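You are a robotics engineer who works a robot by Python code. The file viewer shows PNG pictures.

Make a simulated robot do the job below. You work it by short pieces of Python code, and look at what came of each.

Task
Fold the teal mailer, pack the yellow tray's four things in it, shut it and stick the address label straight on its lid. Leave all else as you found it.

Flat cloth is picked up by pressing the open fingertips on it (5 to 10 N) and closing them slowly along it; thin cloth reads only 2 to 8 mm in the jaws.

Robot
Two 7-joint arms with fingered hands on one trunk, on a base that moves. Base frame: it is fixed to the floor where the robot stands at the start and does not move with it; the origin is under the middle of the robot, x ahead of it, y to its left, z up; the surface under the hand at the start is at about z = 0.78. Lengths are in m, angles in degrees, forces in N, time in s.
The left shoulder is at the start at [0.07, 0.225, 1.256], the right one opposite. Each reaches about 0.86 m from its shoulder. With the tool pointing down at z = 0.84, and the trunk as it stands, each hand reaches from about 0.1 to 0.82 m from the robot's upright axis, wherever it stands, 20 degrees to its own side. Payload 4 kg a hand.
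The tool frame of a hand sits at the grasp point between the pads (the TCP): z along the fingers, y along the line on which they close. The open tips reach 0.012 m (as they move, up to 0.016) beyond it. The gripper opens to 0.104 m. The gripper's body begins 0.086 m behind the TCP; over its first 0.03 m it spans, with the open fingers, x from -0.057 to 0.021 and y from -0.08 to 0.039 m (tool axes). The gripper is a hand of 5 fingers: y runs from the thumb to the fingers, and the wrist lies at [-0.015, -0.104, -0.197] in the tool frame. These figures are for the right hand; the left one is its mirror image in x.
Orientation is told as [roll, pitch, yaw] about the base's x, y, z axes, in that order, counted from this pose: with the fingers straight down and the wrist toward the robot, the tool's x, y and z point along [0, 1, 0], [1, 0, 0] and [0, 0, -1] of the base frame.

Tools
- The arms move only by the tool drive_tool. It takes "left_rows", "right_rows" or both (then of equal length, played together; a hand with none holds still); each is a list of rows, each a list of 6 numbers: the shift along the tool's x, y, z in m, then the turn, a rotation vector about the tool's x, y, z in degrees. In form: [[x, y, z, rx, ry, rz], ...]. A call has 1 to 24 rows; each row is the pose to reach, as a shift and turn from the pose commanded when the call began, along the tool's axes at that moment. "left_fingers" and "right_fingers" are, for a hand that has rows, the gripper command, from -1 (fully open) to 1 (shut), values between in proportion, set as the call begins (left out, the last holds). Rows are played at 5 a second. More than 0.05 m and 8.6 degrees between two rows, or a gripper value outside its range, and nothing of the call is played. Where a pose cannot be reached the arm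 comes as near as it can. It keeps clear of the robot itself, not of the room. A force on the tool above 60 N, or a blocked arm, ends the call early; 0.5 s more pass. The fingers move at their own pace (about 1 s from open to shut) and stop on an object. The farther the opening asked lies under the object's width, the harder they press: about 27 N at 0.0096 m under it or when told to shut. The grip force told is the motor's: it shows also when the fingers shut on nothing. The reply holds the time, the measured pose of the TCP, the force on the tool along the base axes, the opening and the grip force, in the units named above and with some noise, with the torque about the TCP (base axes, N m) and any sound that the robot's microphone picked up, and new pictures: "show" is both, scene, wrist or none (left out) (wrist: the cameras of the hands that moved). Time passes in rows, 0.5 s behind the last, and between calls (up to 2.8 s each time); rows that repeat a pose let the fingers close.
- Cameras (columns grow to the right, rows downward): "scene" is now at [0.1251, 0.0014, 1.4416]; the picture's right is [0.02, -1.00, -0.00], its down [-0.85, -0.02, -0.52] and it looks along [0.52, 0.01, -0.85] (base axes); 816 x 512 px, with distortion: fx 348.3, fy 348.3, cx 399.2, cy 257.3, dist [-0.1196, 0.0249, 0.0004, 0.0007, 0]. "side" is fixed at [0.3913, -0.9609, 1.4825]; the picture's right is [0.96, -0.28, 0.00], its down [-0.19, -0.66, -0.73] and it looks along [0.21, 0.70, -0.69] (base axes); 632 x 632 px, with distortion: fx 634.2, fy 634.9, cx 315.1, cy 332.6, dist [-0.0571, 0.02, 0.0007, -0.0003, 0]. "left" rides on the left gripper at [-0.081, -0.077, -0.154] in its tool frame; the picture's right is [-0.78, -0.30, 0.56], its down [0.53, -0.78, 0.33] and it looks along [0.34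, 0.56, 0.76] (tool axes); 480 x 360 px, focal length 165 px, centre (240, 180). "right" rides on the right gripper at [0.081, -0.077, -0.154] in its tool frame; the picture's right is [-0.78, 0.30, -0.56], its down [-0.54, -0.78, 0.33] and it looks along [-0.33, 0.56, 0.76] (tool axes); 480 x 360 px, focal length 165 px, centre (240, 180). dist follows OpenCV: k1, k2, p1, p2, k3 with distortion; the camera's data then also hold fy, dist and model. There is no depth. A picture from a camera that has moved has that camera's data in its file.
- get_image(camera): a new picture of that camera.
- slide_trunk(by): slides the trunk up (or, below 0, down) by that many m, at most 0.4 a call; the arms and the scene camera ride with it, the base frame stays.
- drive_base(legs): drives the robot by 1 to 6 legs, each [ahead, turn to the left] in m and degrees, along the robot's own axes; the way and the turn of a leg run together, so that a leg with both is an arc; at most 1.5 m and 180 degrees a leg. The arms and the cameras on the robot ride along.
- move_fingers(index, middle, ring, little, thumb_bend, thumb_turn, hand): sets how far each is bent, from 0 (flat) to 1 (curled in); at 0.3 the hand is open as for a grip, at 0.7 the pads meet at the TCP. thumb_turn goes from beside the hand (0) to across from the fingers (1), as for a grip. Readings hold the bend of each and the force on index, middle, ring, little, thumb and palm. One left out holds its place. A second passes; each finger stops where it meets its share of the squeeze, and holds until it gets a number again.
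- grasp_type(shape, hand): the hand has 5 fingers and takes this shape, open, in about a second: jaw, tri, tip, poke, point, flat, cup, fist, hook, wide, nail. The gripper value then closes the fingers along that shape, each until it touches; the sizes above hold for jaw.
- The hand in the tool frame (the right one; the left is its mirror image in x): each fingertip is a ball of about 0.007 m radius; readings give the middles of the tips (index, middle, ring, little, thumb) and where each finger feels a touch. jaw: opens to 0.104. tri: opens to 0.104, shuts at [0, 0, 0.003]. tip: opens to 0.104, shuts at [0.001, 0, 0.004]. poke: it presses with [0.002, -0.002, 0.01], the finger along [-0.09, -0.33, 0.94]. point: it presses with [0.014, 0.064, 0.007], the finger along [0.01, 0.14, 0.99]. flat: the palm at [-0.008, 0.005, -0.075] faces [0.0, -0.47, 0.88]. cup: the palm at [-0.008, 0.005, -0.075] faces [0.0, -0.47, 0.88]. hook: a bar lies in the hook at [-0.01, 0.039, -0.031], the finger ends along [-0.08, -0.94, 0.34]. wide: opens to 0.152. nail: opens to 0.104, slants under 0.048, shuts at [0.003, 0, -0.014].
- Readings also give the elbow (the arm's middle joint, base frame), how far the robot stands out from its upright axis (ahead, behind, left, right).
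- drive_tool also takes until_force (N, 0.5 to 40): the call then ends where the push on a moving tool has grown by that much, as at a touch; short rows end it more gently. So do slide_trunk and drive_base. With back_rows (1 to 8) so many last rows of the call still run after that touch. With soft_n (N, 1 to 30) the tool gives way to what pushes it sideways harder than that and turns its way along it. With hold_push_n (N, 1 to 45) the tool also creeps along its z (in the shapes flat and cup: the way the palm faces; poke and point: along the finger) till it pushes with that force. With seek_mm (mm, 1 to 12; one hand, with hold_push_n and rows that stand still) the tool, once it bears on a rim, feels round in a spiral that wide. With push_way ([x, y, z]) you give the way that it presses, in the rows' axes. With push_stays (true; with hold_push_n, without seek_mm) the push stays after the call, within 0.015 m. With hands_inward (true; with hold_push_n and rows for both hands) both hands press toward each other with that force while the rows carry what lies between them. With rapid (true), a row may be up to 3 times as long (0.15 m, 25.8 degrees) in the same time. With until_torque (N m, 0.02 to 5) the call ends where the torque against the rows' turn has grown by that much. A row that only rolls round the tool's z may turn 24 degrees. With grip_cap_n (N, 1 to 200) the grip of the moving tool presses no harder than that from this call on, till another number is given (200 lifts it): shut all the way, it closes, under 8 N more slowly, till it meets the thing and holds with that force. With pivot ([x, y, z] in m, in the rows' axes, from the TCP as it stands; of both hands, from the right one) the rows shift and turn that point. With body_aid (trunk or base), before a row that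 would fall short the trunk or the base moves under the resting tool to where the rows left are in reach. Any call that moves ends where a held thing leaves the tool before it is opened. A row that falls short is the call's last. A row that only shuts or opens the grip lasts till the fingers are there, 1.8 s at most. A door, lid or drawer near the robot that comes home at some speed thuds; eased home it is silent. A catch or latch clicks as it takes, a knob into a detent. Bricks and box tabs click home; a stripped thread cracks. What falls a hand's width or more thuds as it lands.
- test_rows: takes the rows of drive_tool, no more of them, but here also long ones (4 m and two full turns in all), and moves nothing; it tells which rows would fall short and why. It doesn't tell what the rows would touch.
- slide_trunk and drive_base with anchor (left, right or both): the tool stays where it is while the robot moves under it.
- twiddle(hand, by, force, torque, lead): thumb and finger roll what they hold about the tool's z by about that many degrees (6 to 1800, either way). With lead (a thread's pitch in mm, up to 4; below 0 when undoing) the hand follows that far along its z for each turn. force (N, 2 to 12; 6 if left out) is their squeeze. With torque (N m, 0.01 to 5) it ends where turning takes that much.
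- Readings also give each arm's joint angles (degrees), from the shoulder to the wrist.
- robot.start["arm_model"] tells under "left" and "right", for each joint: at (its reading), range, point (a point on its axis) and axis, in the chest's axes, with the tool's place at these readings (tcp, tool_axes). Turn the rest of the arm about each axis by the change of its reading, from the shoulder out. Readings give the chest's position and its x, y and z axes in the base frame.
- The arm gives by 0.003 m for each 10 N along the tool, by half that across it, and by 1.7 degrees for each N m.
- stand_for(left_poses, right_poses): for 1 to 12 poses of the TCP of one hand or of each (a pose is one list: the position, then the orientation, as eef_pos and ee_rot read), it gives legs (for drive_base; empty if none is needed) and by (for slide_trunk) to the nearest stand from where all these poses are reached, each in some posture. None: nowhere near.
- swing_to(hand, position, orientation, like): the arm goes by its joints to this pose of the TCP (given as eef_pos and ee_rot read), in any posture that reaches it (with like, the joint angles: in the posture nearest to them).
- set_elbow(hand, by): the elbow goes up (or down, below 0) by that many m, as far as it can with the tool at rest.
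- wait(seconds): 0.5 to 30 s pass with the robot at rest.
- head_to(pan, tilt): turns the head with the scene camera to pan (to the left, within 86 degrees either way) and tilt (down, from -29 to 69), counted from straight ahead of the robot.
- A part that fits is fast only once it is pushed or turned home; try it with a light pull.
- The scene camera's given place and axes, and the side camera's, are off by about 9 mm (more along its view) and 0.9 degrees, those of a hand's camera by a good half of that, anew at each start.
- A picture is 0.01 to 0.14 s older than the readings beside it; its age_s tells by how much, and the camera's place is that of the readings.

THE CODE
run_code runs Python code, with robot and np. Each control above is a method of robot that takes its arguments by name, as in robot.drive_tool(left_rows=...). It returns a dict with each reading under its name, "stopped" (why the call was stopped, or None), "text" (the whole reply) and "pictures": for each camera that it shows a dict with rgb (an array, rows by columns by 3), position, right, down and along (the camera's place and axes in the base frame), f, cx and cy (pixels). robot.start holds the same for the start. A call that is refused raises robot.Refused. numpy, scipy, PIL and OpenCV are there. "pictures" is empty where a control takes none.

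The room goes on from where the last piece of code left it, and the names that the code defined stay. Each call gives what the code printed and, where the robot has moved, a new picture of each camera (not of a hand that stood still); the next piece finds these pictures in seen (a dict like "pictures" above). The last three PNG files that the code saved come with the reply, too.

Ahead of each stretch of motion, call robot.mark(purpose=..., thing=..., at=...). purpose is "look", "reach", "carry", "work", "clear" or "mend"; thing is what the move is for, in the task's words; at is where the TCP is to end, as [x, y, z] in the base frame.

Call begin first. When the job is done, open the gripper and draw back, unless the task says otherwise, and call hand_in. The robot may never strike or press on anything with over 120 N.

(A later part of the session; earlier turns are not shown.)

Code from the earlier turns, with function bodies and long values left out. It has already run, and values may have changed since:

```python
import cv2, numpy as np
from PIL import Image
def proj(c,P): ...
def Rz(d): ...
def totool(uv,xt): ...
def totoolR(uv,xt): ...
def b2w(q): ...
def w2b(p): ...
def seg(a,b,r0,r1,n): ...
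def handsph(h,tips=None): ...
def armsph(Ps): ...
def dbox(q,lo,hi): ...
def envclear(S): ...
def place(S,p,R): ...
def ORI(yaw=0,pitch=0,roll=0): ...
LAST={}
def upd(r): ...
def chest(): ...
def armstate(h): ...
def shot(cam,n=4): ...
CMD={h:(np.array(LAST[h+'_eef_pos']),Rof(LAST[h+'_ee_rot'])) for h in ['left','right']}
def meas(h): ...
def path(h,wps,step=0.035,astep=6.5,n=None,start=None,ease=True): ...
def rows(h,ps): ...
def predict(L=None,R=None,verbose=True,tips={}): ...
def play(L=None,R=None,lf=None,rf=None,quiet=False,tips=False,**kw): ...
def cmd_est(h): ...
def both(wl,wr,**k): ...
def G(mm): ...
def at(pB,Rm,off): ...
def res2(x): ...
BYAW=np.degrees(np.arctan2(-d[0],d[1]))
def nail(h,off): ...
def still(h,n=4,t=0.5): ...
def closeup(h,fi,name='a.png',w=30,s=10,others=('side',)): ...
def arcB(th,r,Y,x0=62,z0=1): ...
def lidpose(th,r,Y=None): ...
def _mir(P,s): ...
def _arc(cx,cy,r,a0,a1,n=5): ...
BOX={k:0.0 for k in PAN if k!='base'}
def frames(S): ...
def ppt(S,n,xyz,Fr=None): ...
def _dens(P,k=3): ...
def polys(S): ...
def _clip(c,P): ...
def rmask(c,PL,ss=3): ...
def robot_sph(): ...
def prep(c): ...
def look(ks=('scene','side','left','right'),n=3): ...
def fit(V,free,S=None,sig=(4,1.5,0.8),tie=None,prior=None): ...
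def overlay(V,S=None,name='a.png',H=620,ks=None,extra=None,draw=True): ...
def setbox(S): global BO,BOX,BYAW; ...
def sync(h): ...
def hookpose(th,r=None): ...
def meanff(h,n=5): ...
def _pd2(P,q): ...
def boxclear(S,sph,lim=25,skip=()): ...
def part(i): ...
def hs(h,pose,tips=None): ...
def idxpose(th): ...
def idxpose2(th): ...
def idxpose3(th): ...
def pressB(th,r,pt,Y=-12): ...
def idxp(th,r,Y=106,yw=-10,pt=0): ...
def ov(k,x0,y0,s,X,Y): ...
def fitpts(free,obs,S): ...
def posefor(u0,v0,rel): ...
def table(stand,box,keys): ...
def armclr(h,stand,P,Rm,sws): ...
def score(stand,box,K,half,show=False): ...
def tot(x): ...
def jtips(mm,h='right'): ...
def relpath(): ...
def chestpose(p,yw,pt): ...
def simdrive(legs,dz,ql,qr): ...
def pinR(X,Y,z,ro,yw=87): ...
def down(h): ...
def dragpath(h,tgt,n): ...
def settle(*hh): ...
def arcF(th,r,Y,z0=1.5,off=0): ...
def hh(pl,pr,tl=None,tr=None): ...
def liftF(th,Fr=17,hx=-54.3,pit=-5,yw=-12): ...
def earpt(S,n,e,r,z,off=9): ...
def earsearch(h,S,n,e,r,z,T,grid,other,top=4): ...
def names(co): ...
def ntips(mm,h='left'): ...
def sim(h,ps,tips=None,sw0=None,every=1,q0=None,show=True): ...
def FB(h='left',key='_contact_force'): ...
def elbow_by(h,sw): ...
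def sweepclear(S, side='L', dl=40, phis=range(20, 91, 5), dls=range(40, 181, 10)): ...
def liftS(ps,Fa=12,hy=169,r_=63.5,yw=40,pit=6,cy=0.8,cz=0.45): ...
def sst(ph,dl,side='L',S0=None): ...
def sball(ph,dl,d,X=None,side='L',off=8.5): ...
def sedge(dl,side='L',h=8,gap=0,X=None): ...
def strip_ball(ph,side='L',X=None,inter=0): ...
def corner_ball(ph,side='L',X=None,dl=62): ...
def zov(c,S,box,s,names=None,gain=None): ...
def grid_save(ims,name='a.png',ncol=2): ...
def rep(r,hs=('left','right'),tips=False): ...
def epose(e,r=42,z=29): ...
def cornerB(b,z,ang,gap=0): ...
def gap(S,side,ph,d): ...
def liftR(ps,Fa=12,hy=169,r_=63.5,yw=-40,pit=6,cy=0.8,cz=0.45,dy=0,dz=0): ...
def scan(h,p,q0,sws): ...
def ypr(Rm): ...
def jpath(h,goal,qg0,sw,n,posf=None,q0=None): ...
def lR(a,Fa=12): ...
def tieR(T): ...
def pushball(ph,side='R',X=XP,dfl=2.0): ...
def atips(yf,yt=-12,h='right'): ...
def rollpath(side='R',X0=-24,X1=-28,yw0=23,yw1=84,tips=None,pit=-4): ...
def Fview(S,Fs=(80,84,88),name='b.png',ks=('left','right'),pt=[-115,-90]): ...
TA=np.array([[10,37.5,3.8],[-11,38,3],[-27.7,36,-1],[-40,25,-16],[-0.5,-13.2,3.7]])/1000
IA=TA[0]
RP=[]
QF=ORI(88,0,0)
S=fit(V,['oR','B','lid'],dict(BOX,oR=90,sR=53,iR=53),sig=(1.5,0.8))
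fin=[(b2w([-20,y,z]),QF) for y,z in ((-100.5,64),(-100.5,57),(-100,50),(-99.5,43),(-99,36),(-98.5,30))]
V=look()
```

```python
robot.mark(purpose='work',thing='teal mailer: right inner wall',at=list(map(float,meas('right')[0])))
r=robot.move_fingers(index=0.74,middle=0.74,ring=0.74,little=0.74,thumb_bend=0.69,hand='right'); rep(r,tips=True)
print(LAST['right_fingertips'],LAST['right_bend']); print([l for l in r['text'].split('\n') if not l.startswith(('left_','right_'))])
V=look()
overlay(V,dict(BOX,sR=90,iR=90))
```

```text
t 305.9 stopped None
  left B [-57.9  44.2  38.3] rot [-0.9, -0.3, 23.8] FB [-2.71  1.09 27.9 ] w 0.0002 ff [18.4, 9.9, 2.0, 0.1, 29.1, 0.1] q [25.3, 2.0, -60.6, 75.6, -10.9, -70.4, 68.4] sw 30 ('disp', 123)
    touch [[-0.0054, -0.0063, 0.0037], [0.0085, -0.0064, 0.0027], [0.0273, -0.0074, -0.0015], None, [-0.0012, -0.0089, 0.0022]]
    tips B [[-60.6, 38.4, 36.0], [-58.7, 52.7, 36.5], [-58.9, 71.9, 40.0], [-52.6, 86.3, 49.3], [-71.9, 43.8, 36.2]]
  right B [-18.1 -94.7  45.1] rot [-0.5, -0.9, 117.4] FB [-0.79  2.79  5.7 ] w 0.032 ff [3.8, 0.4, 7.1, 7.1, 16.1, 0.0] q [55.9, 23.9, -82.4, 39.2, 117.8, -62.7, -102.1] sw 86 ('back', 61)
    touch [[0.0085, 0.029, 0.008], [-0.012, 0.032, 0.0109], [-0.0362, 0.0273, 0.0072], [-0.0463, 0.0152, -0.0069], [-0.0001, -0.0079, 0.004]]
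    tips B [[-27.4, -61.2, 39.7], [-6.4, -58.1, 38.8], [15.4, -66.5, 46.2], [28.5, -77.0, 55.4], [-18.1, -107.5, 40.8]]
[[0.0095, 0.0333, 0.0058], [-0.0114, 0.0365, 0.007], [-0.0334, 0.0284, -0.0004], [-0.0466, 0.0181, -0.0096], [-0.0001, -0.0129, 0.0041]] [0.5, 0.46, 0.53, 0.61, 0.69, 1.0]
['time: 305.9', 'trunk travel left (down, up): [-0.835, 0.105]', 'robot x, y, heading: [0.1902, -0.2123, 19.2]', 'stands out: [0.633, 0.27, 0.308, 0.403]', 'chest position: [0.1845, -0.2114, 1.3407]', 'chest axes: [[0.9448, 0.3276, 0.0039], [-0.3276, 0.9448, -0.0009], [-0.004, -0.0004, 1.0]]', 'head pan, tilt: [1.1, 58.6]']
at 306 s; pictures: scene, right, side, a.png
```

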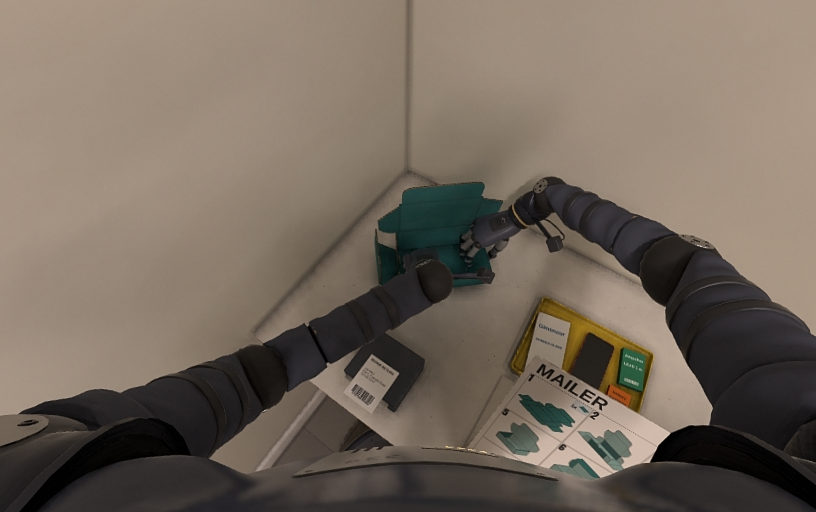

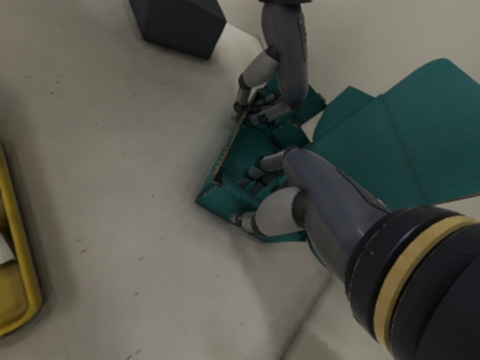

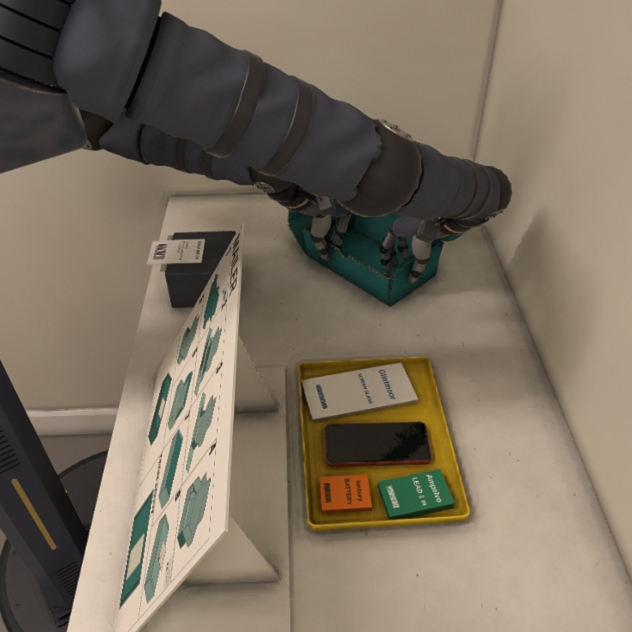

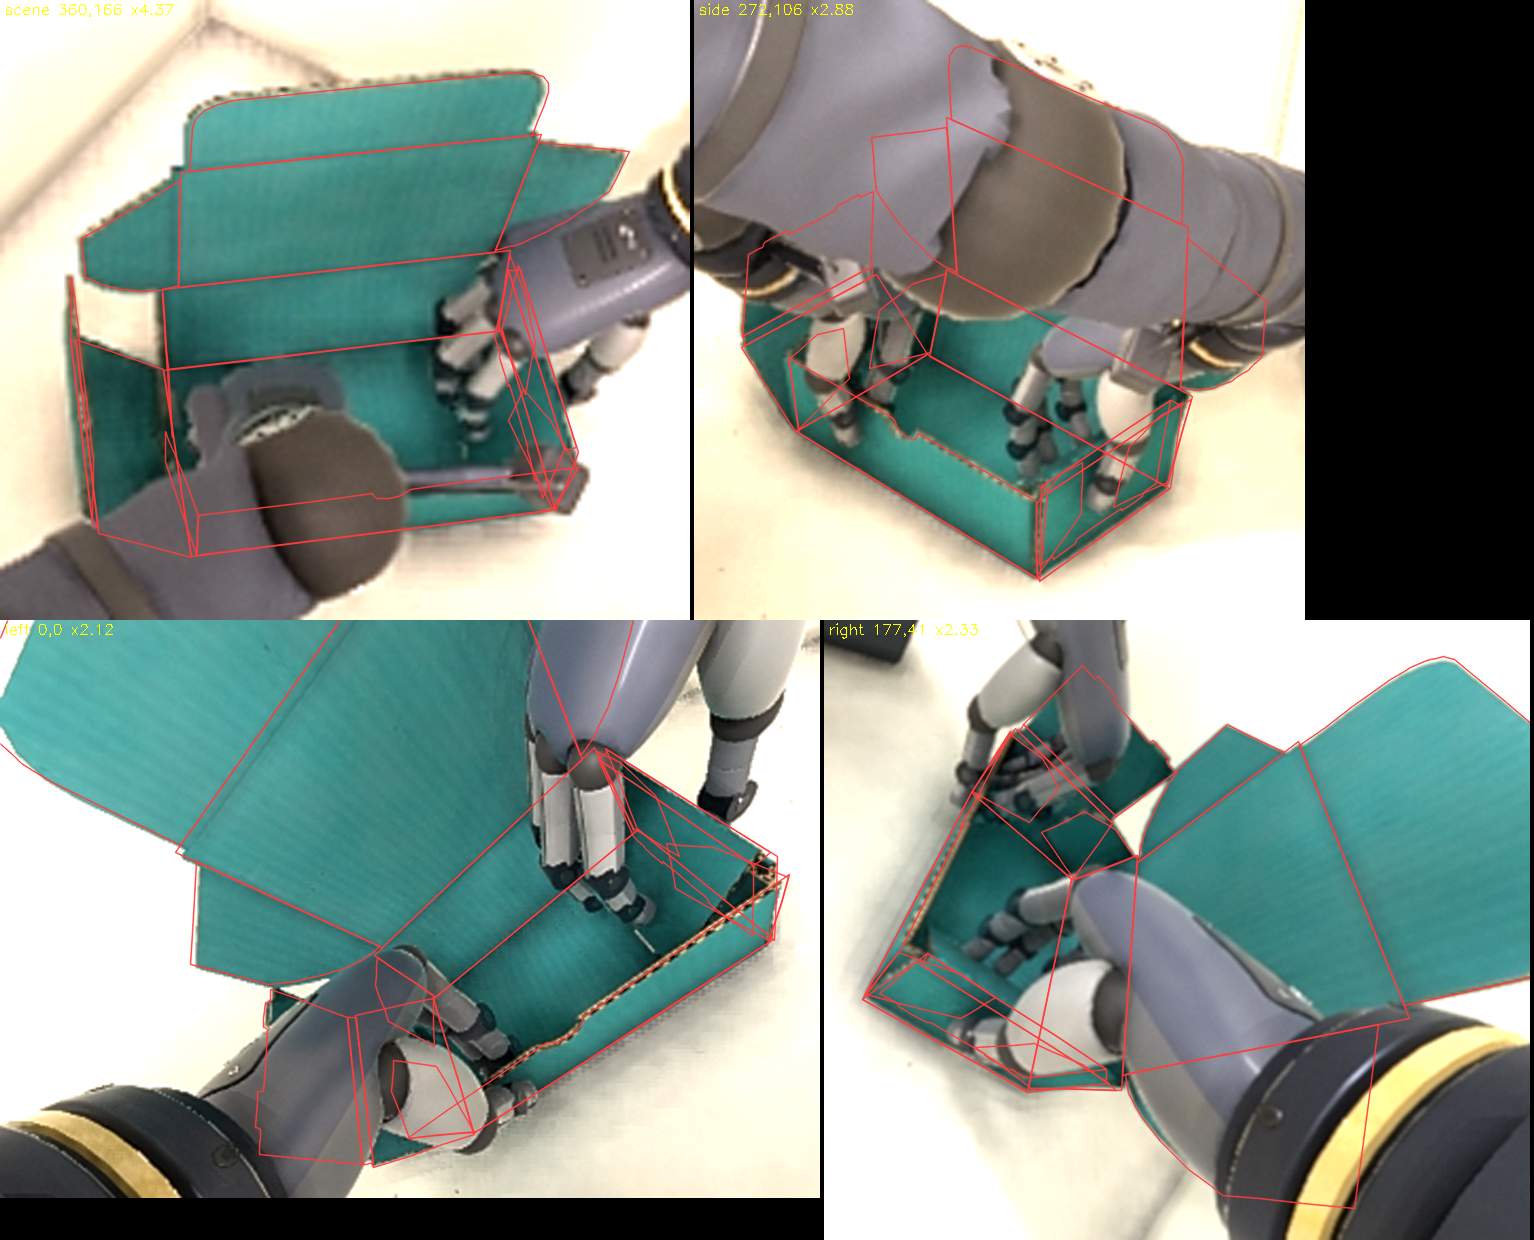

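```python
Sg=dict(BOX,sR=60,iR=83,oR=92)
def zm(S,pB,ks=('left','right','side','scene'),ws=(26,26,20,16),name='a.png',names=None,sz=420,n=8,gain=None):
    top=[];bot=[]
    for k,w in zip(ks,ws):
        c=shot(k,n); u,v=proj(c,np.array([b2w(pB)]))[0].astype(int); H,W_=c['rgb'].shape[:2]; u=int(np.clip(u,w,W_-w)); v=int(np.clip(v,w,H-w))
        top.append(zov(c,None,(u-w,v-w,u+w,v+w),sz/(2*w),gain=gain)[:sz-1,:sz-1]); bot.append(zov(c,S,(u-w,v-w,u+w,v+w),sz/(2*w),names=names,gain=gain)[:sz-1,:sz-1])
    Image.fromarray(np.vstack([np.hstack(top),np.hstack(bot)])).save(name)
zm(Sg,[-58,-92,55],names=['F','eFR','oR','sR','iR'])
zm(Sg,[58,-95,60],names=['B','eBR','oR','sR','iR'],name='b.png')
```

```text
at 306 s; pictures: a.png, b.png
```

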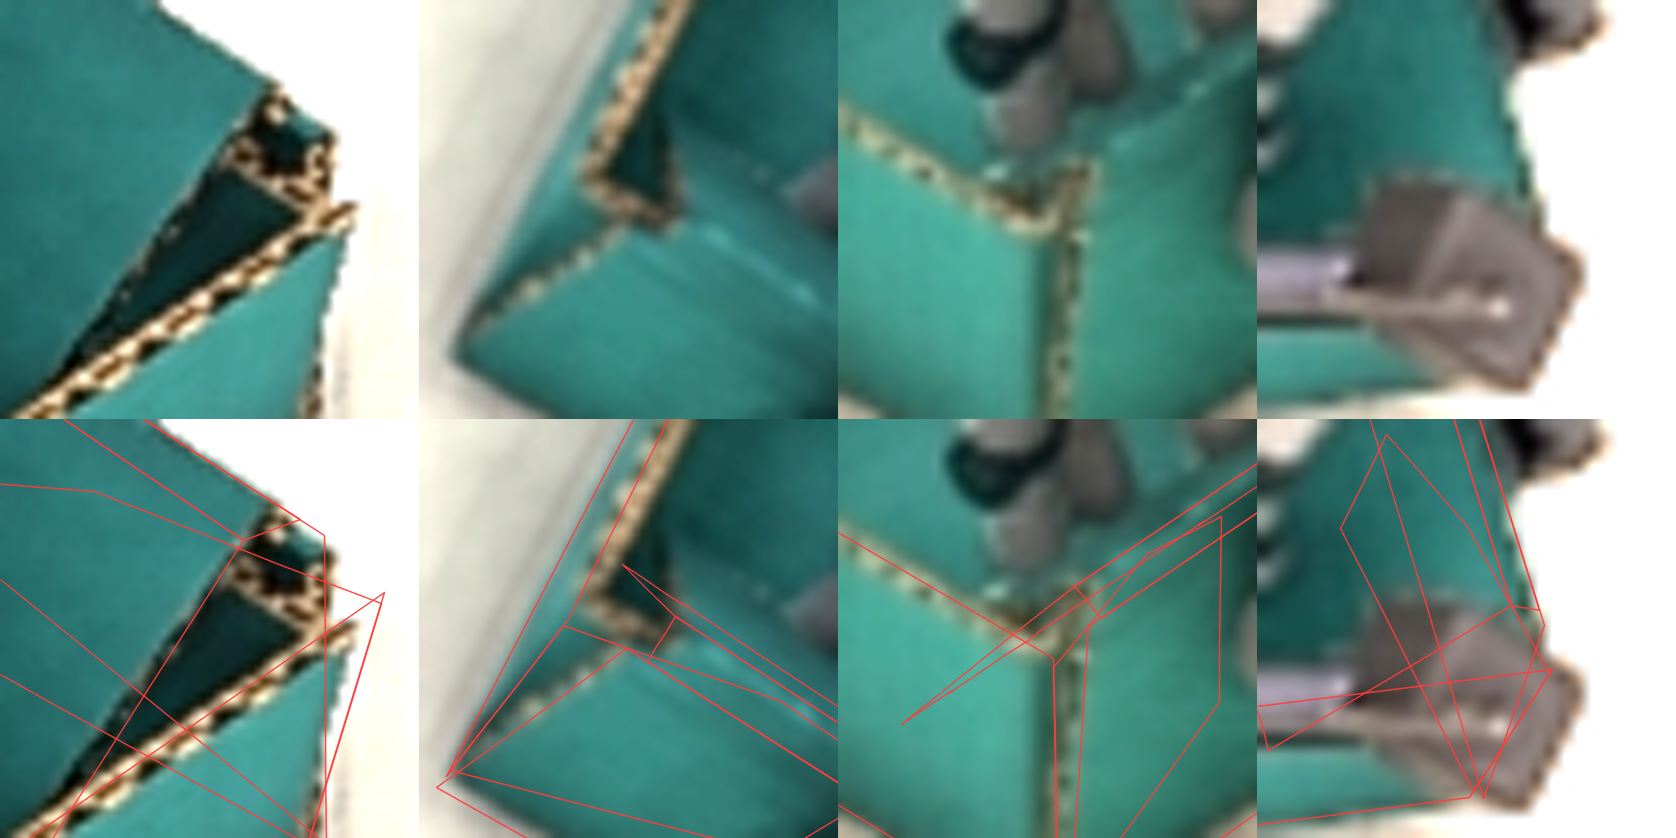

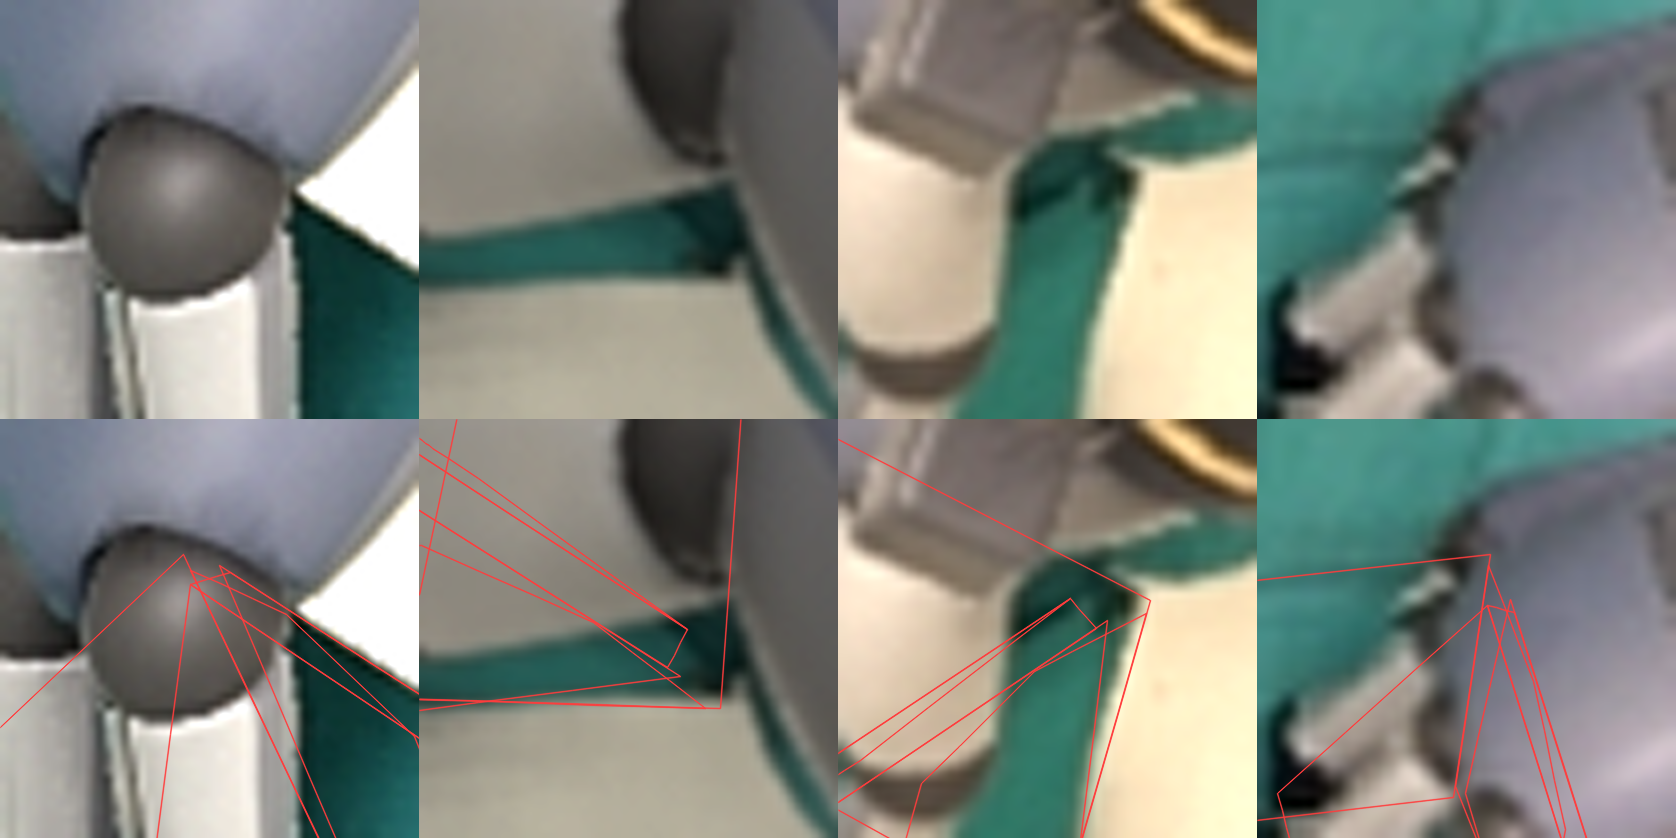

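```python
def relB(h,ds,**kw):
    Q=CMD[h][1]; return [list(map(float,Q.T@(Rz(BYAW)@np.array(d,float)/1000)))+[0,0,0] for d in ds]
CMD['right']=cmd_est('right')
robot.mark(purpose='work',thing='teal mailer: right inner wall',at=list(map(float,meas('right')[0]+Rz(BYAW)@[0,-0.006,-0.002])))
r=robot.drive_tool(right_rows=relB('right',[(0,-2,-0.5),(0,-4,-1),(0,-6,-2),(0,-6,-2),(0,-6,-2)])); rep(r,('right',),tips=True)
print(LAST['right_fingertips'],LAST['right_bend'],FB('left'),FB('right','_mean force'))
CMD['right']=cmd_est('right')
zm(dict(Sg,oR=88),[-58,-92,55],names=['F','eFR','oR','sR','iR'],ws=(40,40,30,30))
```

```text
t 307.1 stopped None
  right B [-18.5 -94.9  45.5] rot [-0.7, -1.5, 117.8] FB [-1.39 10.01 10.4 ] w 0.0296 ff [4.9, 2.4, 10.6, 7.6, 16.3, 0.0] q [55.8, 23.7, -82.0, 38.4, 118.1, -63.4, -103.3] sw 86 ('back', 60)
    touch [[0.0074, 0.0257, 0.0081], [-0.0106, 0.0294, 0.0116], [-0.0399, 0.0227, 0.0061], [-0.0446, 0.0126, -0.0063], [0.0003, -0.0094, 0.0051]]
    tips B [[-24.8, -64.8, 40.6], [-6.8, -63.1, 42.3], [17.8, -70.1, 48.1], [25.8, -81.6, 56.3], [-17.5, -108.1, 39.6]]
[[0.0064, 0.03, 0.0056], [-0.0117, 0.0317, 0.0042], [-0.0363, 0.0249, -0.0015], [-0.0444, 0.0136, -0.0099], [-0.0009, -0.0133, 0.0056]] [0.52, 0.52, 0.56, 0.64, 0.69, 1.0] [-1.49 -0.68 27.8 ] [-1.85 11.27  9.24]
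at 307 s; pictures: scene, side, a.png
```

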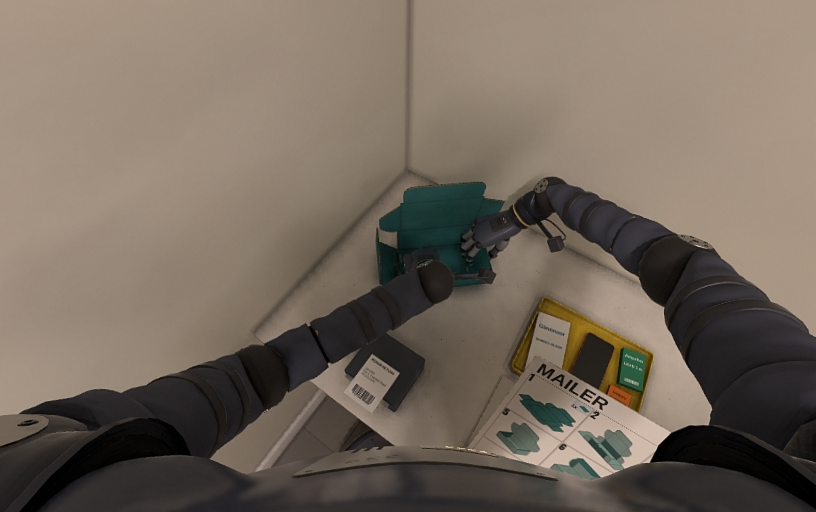

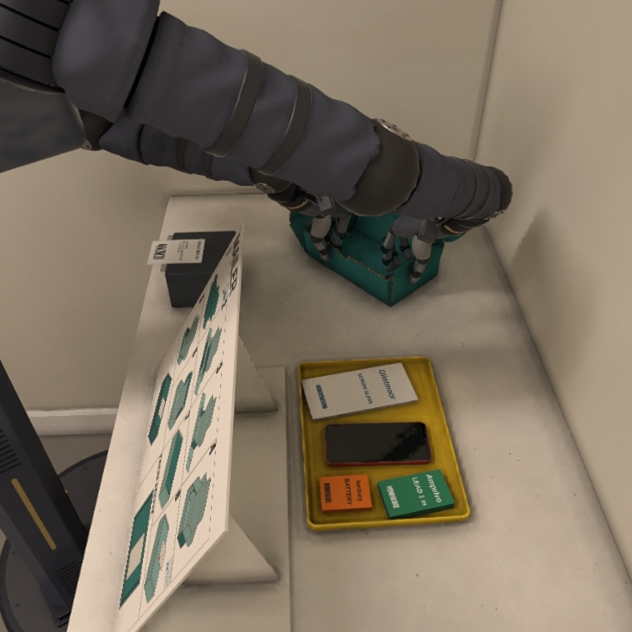

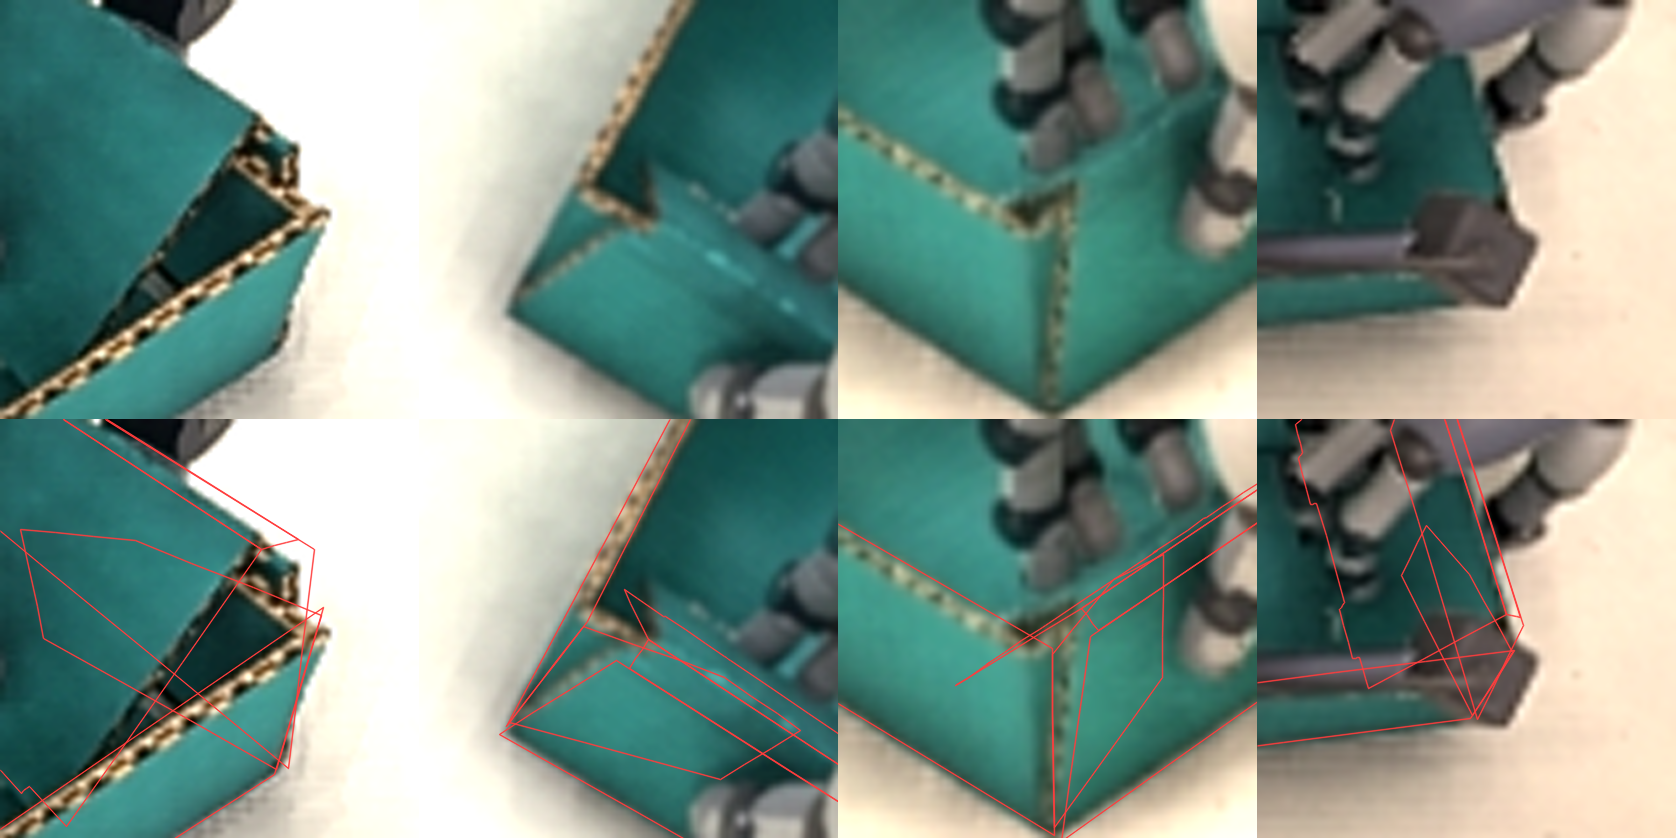

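```python
robot.mark(purpose='mend',thing='teal mailer: front wall',at=list(map(float,meas('left')[0]+Rz(BYAW)@[0.0035,0,0])))
r=robot.drive_tool(left_rows=[[0,0.0015,0,0,0,0],[0,0.003,0,0,0,0],[0,0.0035,0,0,0,0],[0,0.0035,0,0,0,0]],hold_push_n=24,push_stays=True); rep(r,tips=True)
CMD['left']=cmd_est('left'); print(LAST['right_bend'])
V=look()
zm(dict(Sg,oR=90,F=86,sR=45,iR=105),[-58,-92,55],names=['F','eFR','oR','sR','iR'],ws=(30,30,22,30))
overlay(V,dict(Sg,oR=90,F=86,sR=45,iR=105),name='b.png')
```

```text
t 308.2 stopped None
  left B [-56.1  43.7  37.4] rot [-0.7, -0.1, 23.9] FB [-2.96 -0.25 23.2 ] w 0.0002 ff [17.5, 10.0, 2.6, 0.0, 28.5, 0.0] q [25.7, 1.6, -60.5, 74.7, -10.9, -70.3, 68.3] sw 30 ('disp', 122)
    touch [[-0.0062, -0.0054, 0.0028], [0.0083, -0.0061, 0.0038], [0.0269, -0.0066, 0.0], None, [-0.0007, -0.0088, 0.0008]]
    tips B [[-58.8, 37.9, 35.1], [-56.9, 52.3, 35.6], [-56.2, 70.9, 38.2], [-50.8, 85.8, 48.6], [-70.1, 43.3, 35.4]]
  right B [-17.  -96.6  45.7] rot [-0.8, -1.3, 117.7] FB [-2.02  7.96 10.7 ] w 0.0292 ff [5.7, 2.3, 9.4, 8.0, 16.2, 0.0] q [55.7, 23.8, -81.9, 38.5, 118.1, -63.3, -103.2] sw 86 ('back', 60)
    touch [[0.0058, 0.0275, 0.0077], [-0.0086, 0.0285, 0.0114], [-0.04, 0.0223, 0.0052], [-0.0434, 0.0108, -0.0062], [0.0009, -0.0083, 0.0047]]
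    tips B [[-23.3, -66.5, 40.7], [-5.2, -64.8, 42.4], [19.0, -72.4, 48.7], [27.3, -83.3, 56.5], [-16.1, -109.8, 39.8]]
[0.52, 0.51, 0.57, 0.64, 0.69, 1.0]
at 308 s; pictures: scene, side, a.png, b.png
```

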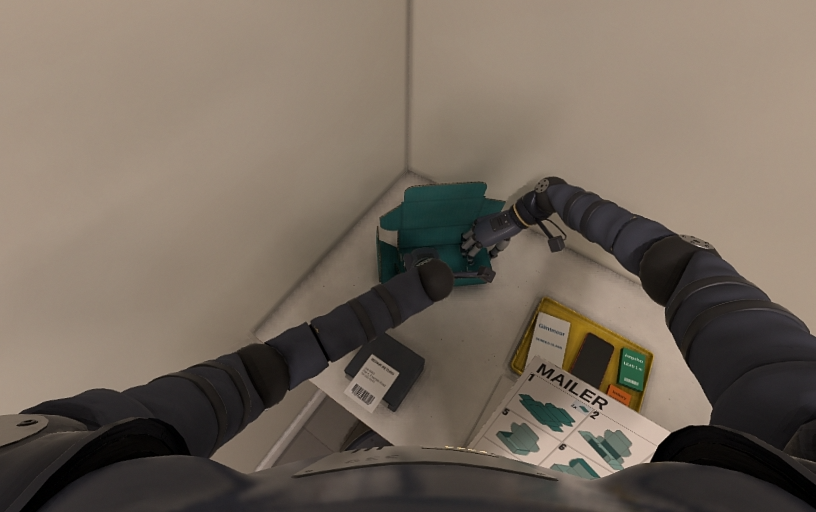

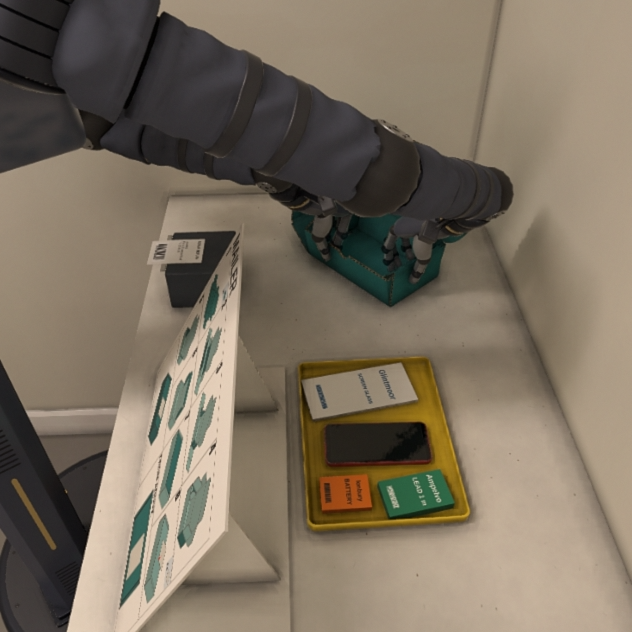

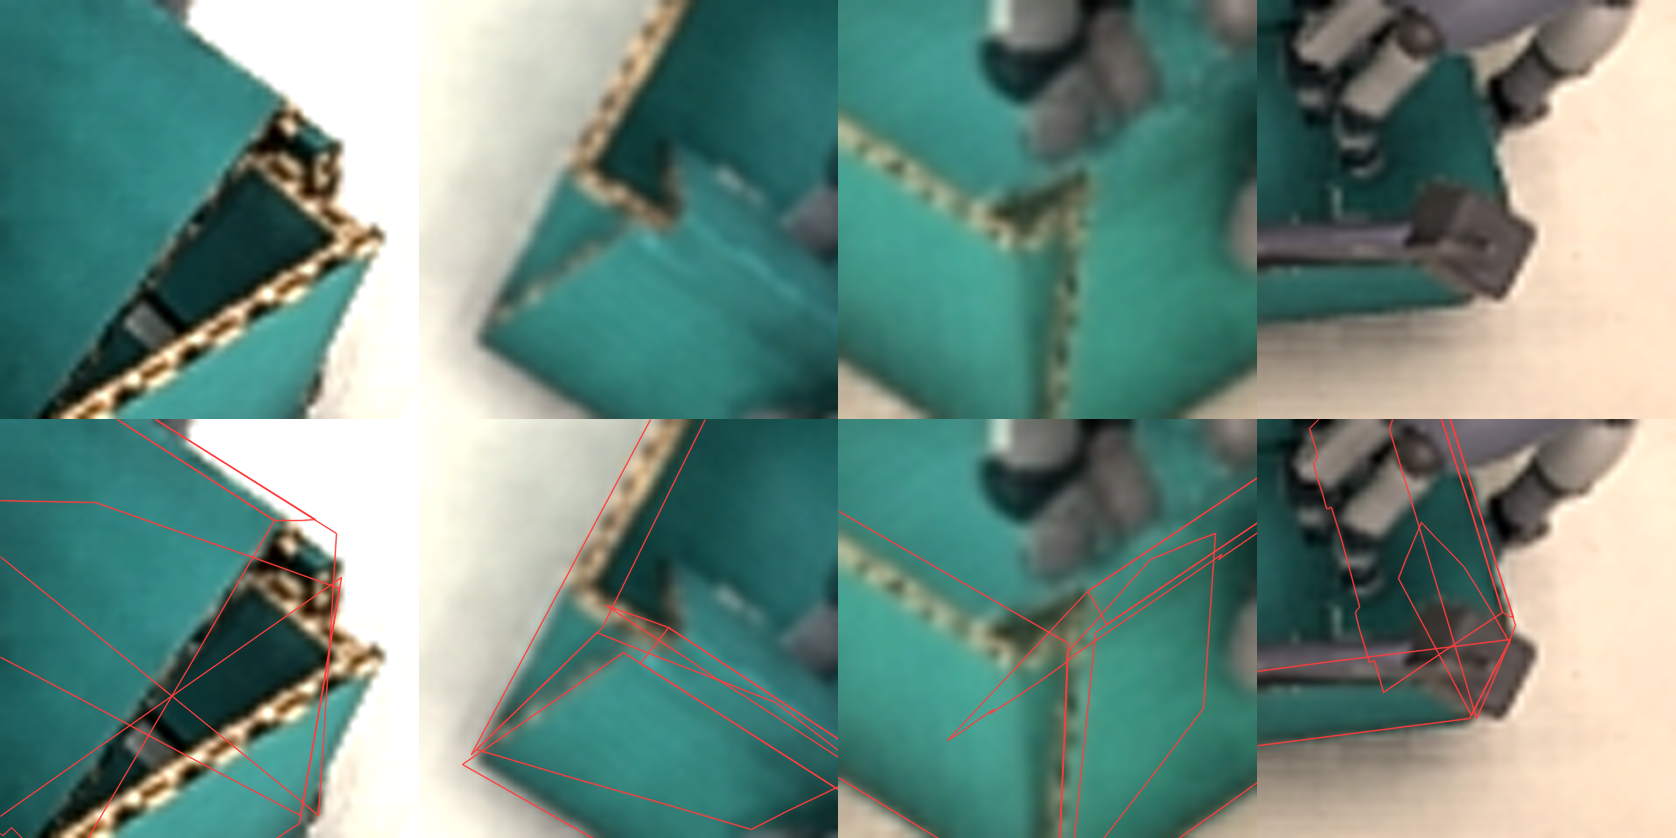

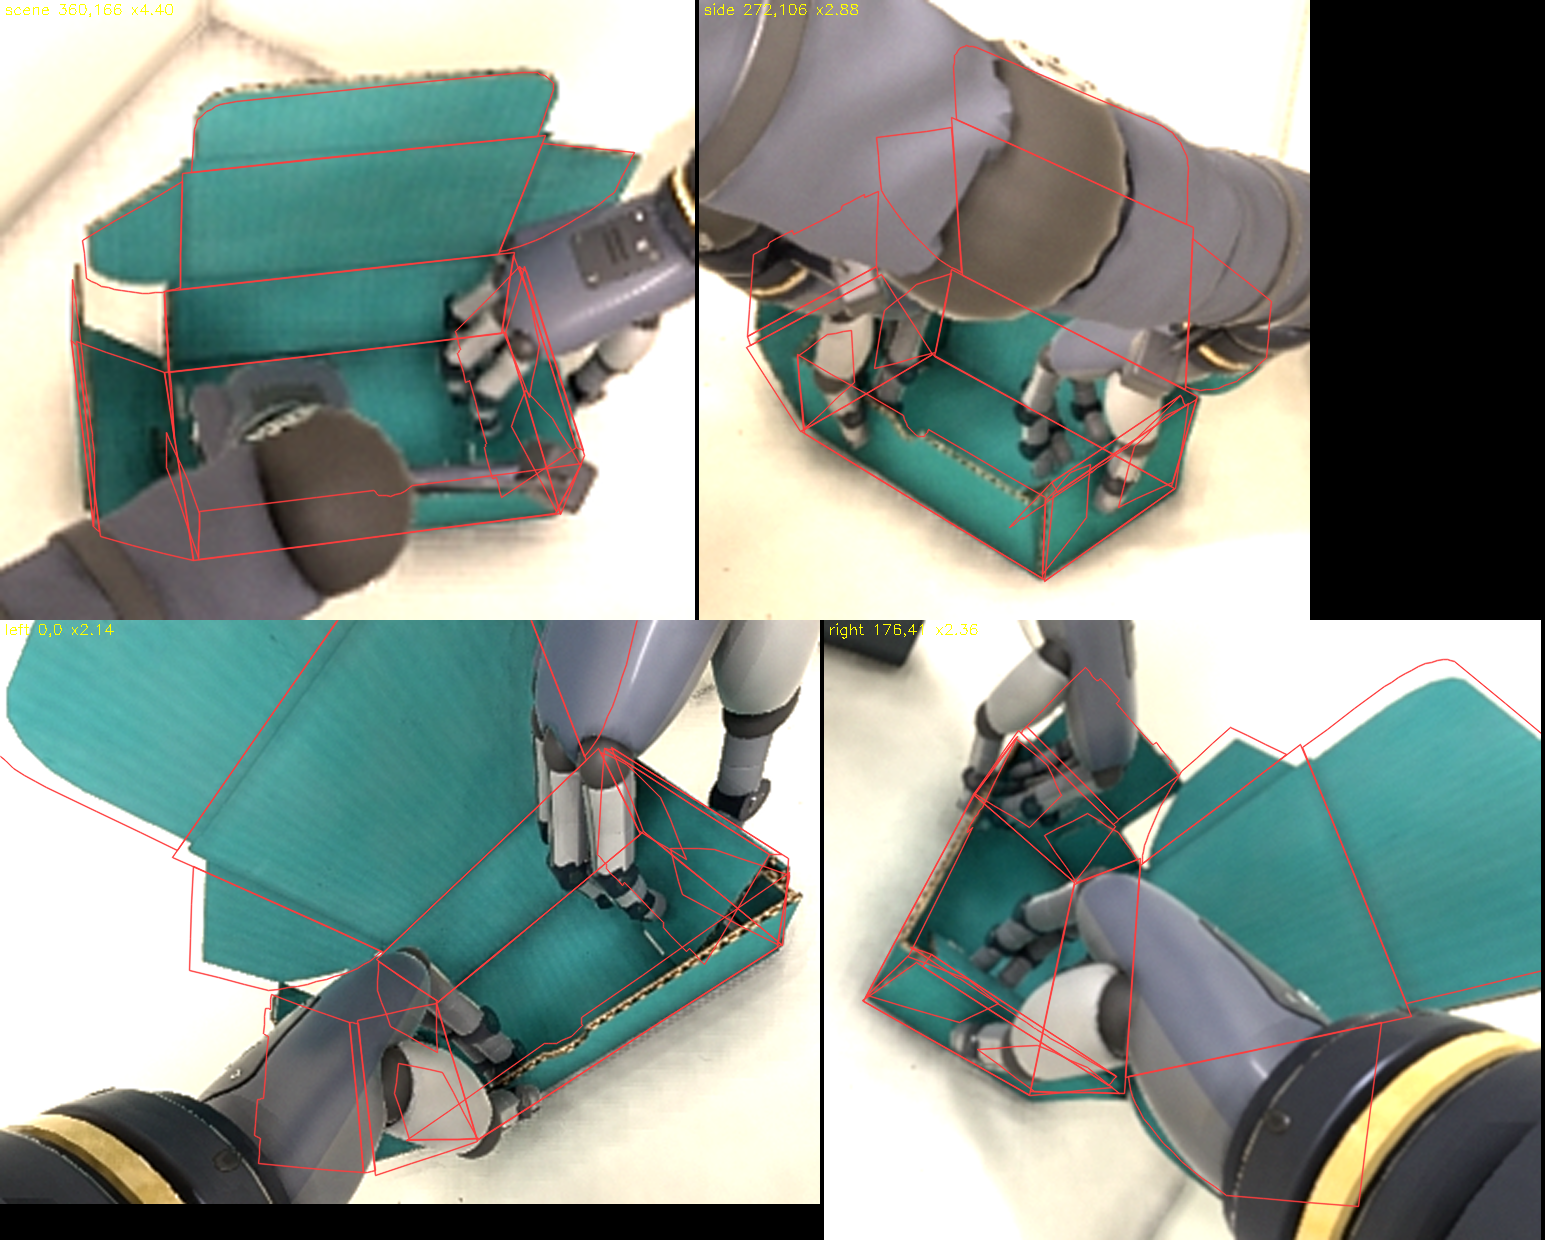

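```python
S0=dict(BOX,oR=90,sR=37,iR=112,F=76,x=751,y=-98,yaw=25.5,eFR=90)
S=fit(V,['x','y','yaw','F','B','lid','oL','oR'],S0,sig=(3,1.5,0.8,0.8))
overlay(V,S)
setbox(S)
rep(robot.wait(seconds=0.5),tips=True)
Fview(S,(72,76,80))
```

```text
fit {'x': 751.5, 'y': -99.2, 'yaw': 26.0, 'F': 78.1, 'B': 78.9, 'lid': 19.3, 'oL': 42.3, 'oR': 90.7} sd [0.2 0.2 0.1 1.  0.1 0.1 0.7 0.3] rms 0.082
t 308.8 stopped None
  left B [-61.3  43.1  37.4] rot [-0.7, -0.1, 23.9] FB [-2.85 -1.06 22.7 ] w 0.0002 ff [17.2, 9.9, 2.7, 0.1, 28.5, 0.1] q [25.7, 1.6, -60.4, 74.7, -10.9, -70.3, 68.3] sw 30 ('disp', 123)
    touch [[-0.0061, -0.0053, 0.0027], [0.0078, -0.006, 0.0034], [0.0272, -0.007, -0.0006], None, [-0.001, -0.0095, 0.001]]
    tips B [[-63.8, 37.3, 35.1], [-62.4, 51.7, 35.6], [-62.3, 70.3, 38.2], [-57.4, 85.4, 48.6], [-75.3, 42.3, 35.4]]
  right B [-18.  -95.9  45.7] rot [-0.8, -1.3, 117.7] FB [-2.91  8.87 11.7 ] w 0.0292 ff [5.7, 2.3, 9.1, 7.9, 16.3, 0.0] q [55.7, 23.9, -81.9, 38.6, 118.1, -63.3, -103.2] sw 86 ('back', 60)
    touch [[0.0058, 0.0274, 0.007], [-0.0091, 0.0292, 0.0105], [-0.0399, 0.0222, 0.0047], [-0.0442, 0.011, -0.0076], [0.0002, -0.0093, 0.0046]]
    tips B [[-25.2, -66.0, 40.7], [-7.2, -63.7, 42.4], [17.2, -70.6, 48.7], [25.9, -81.2, 56.5], [-16.6, -109.0, 39.8]]
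at 309 s; pictures: scene, side, a.png, b.png
```

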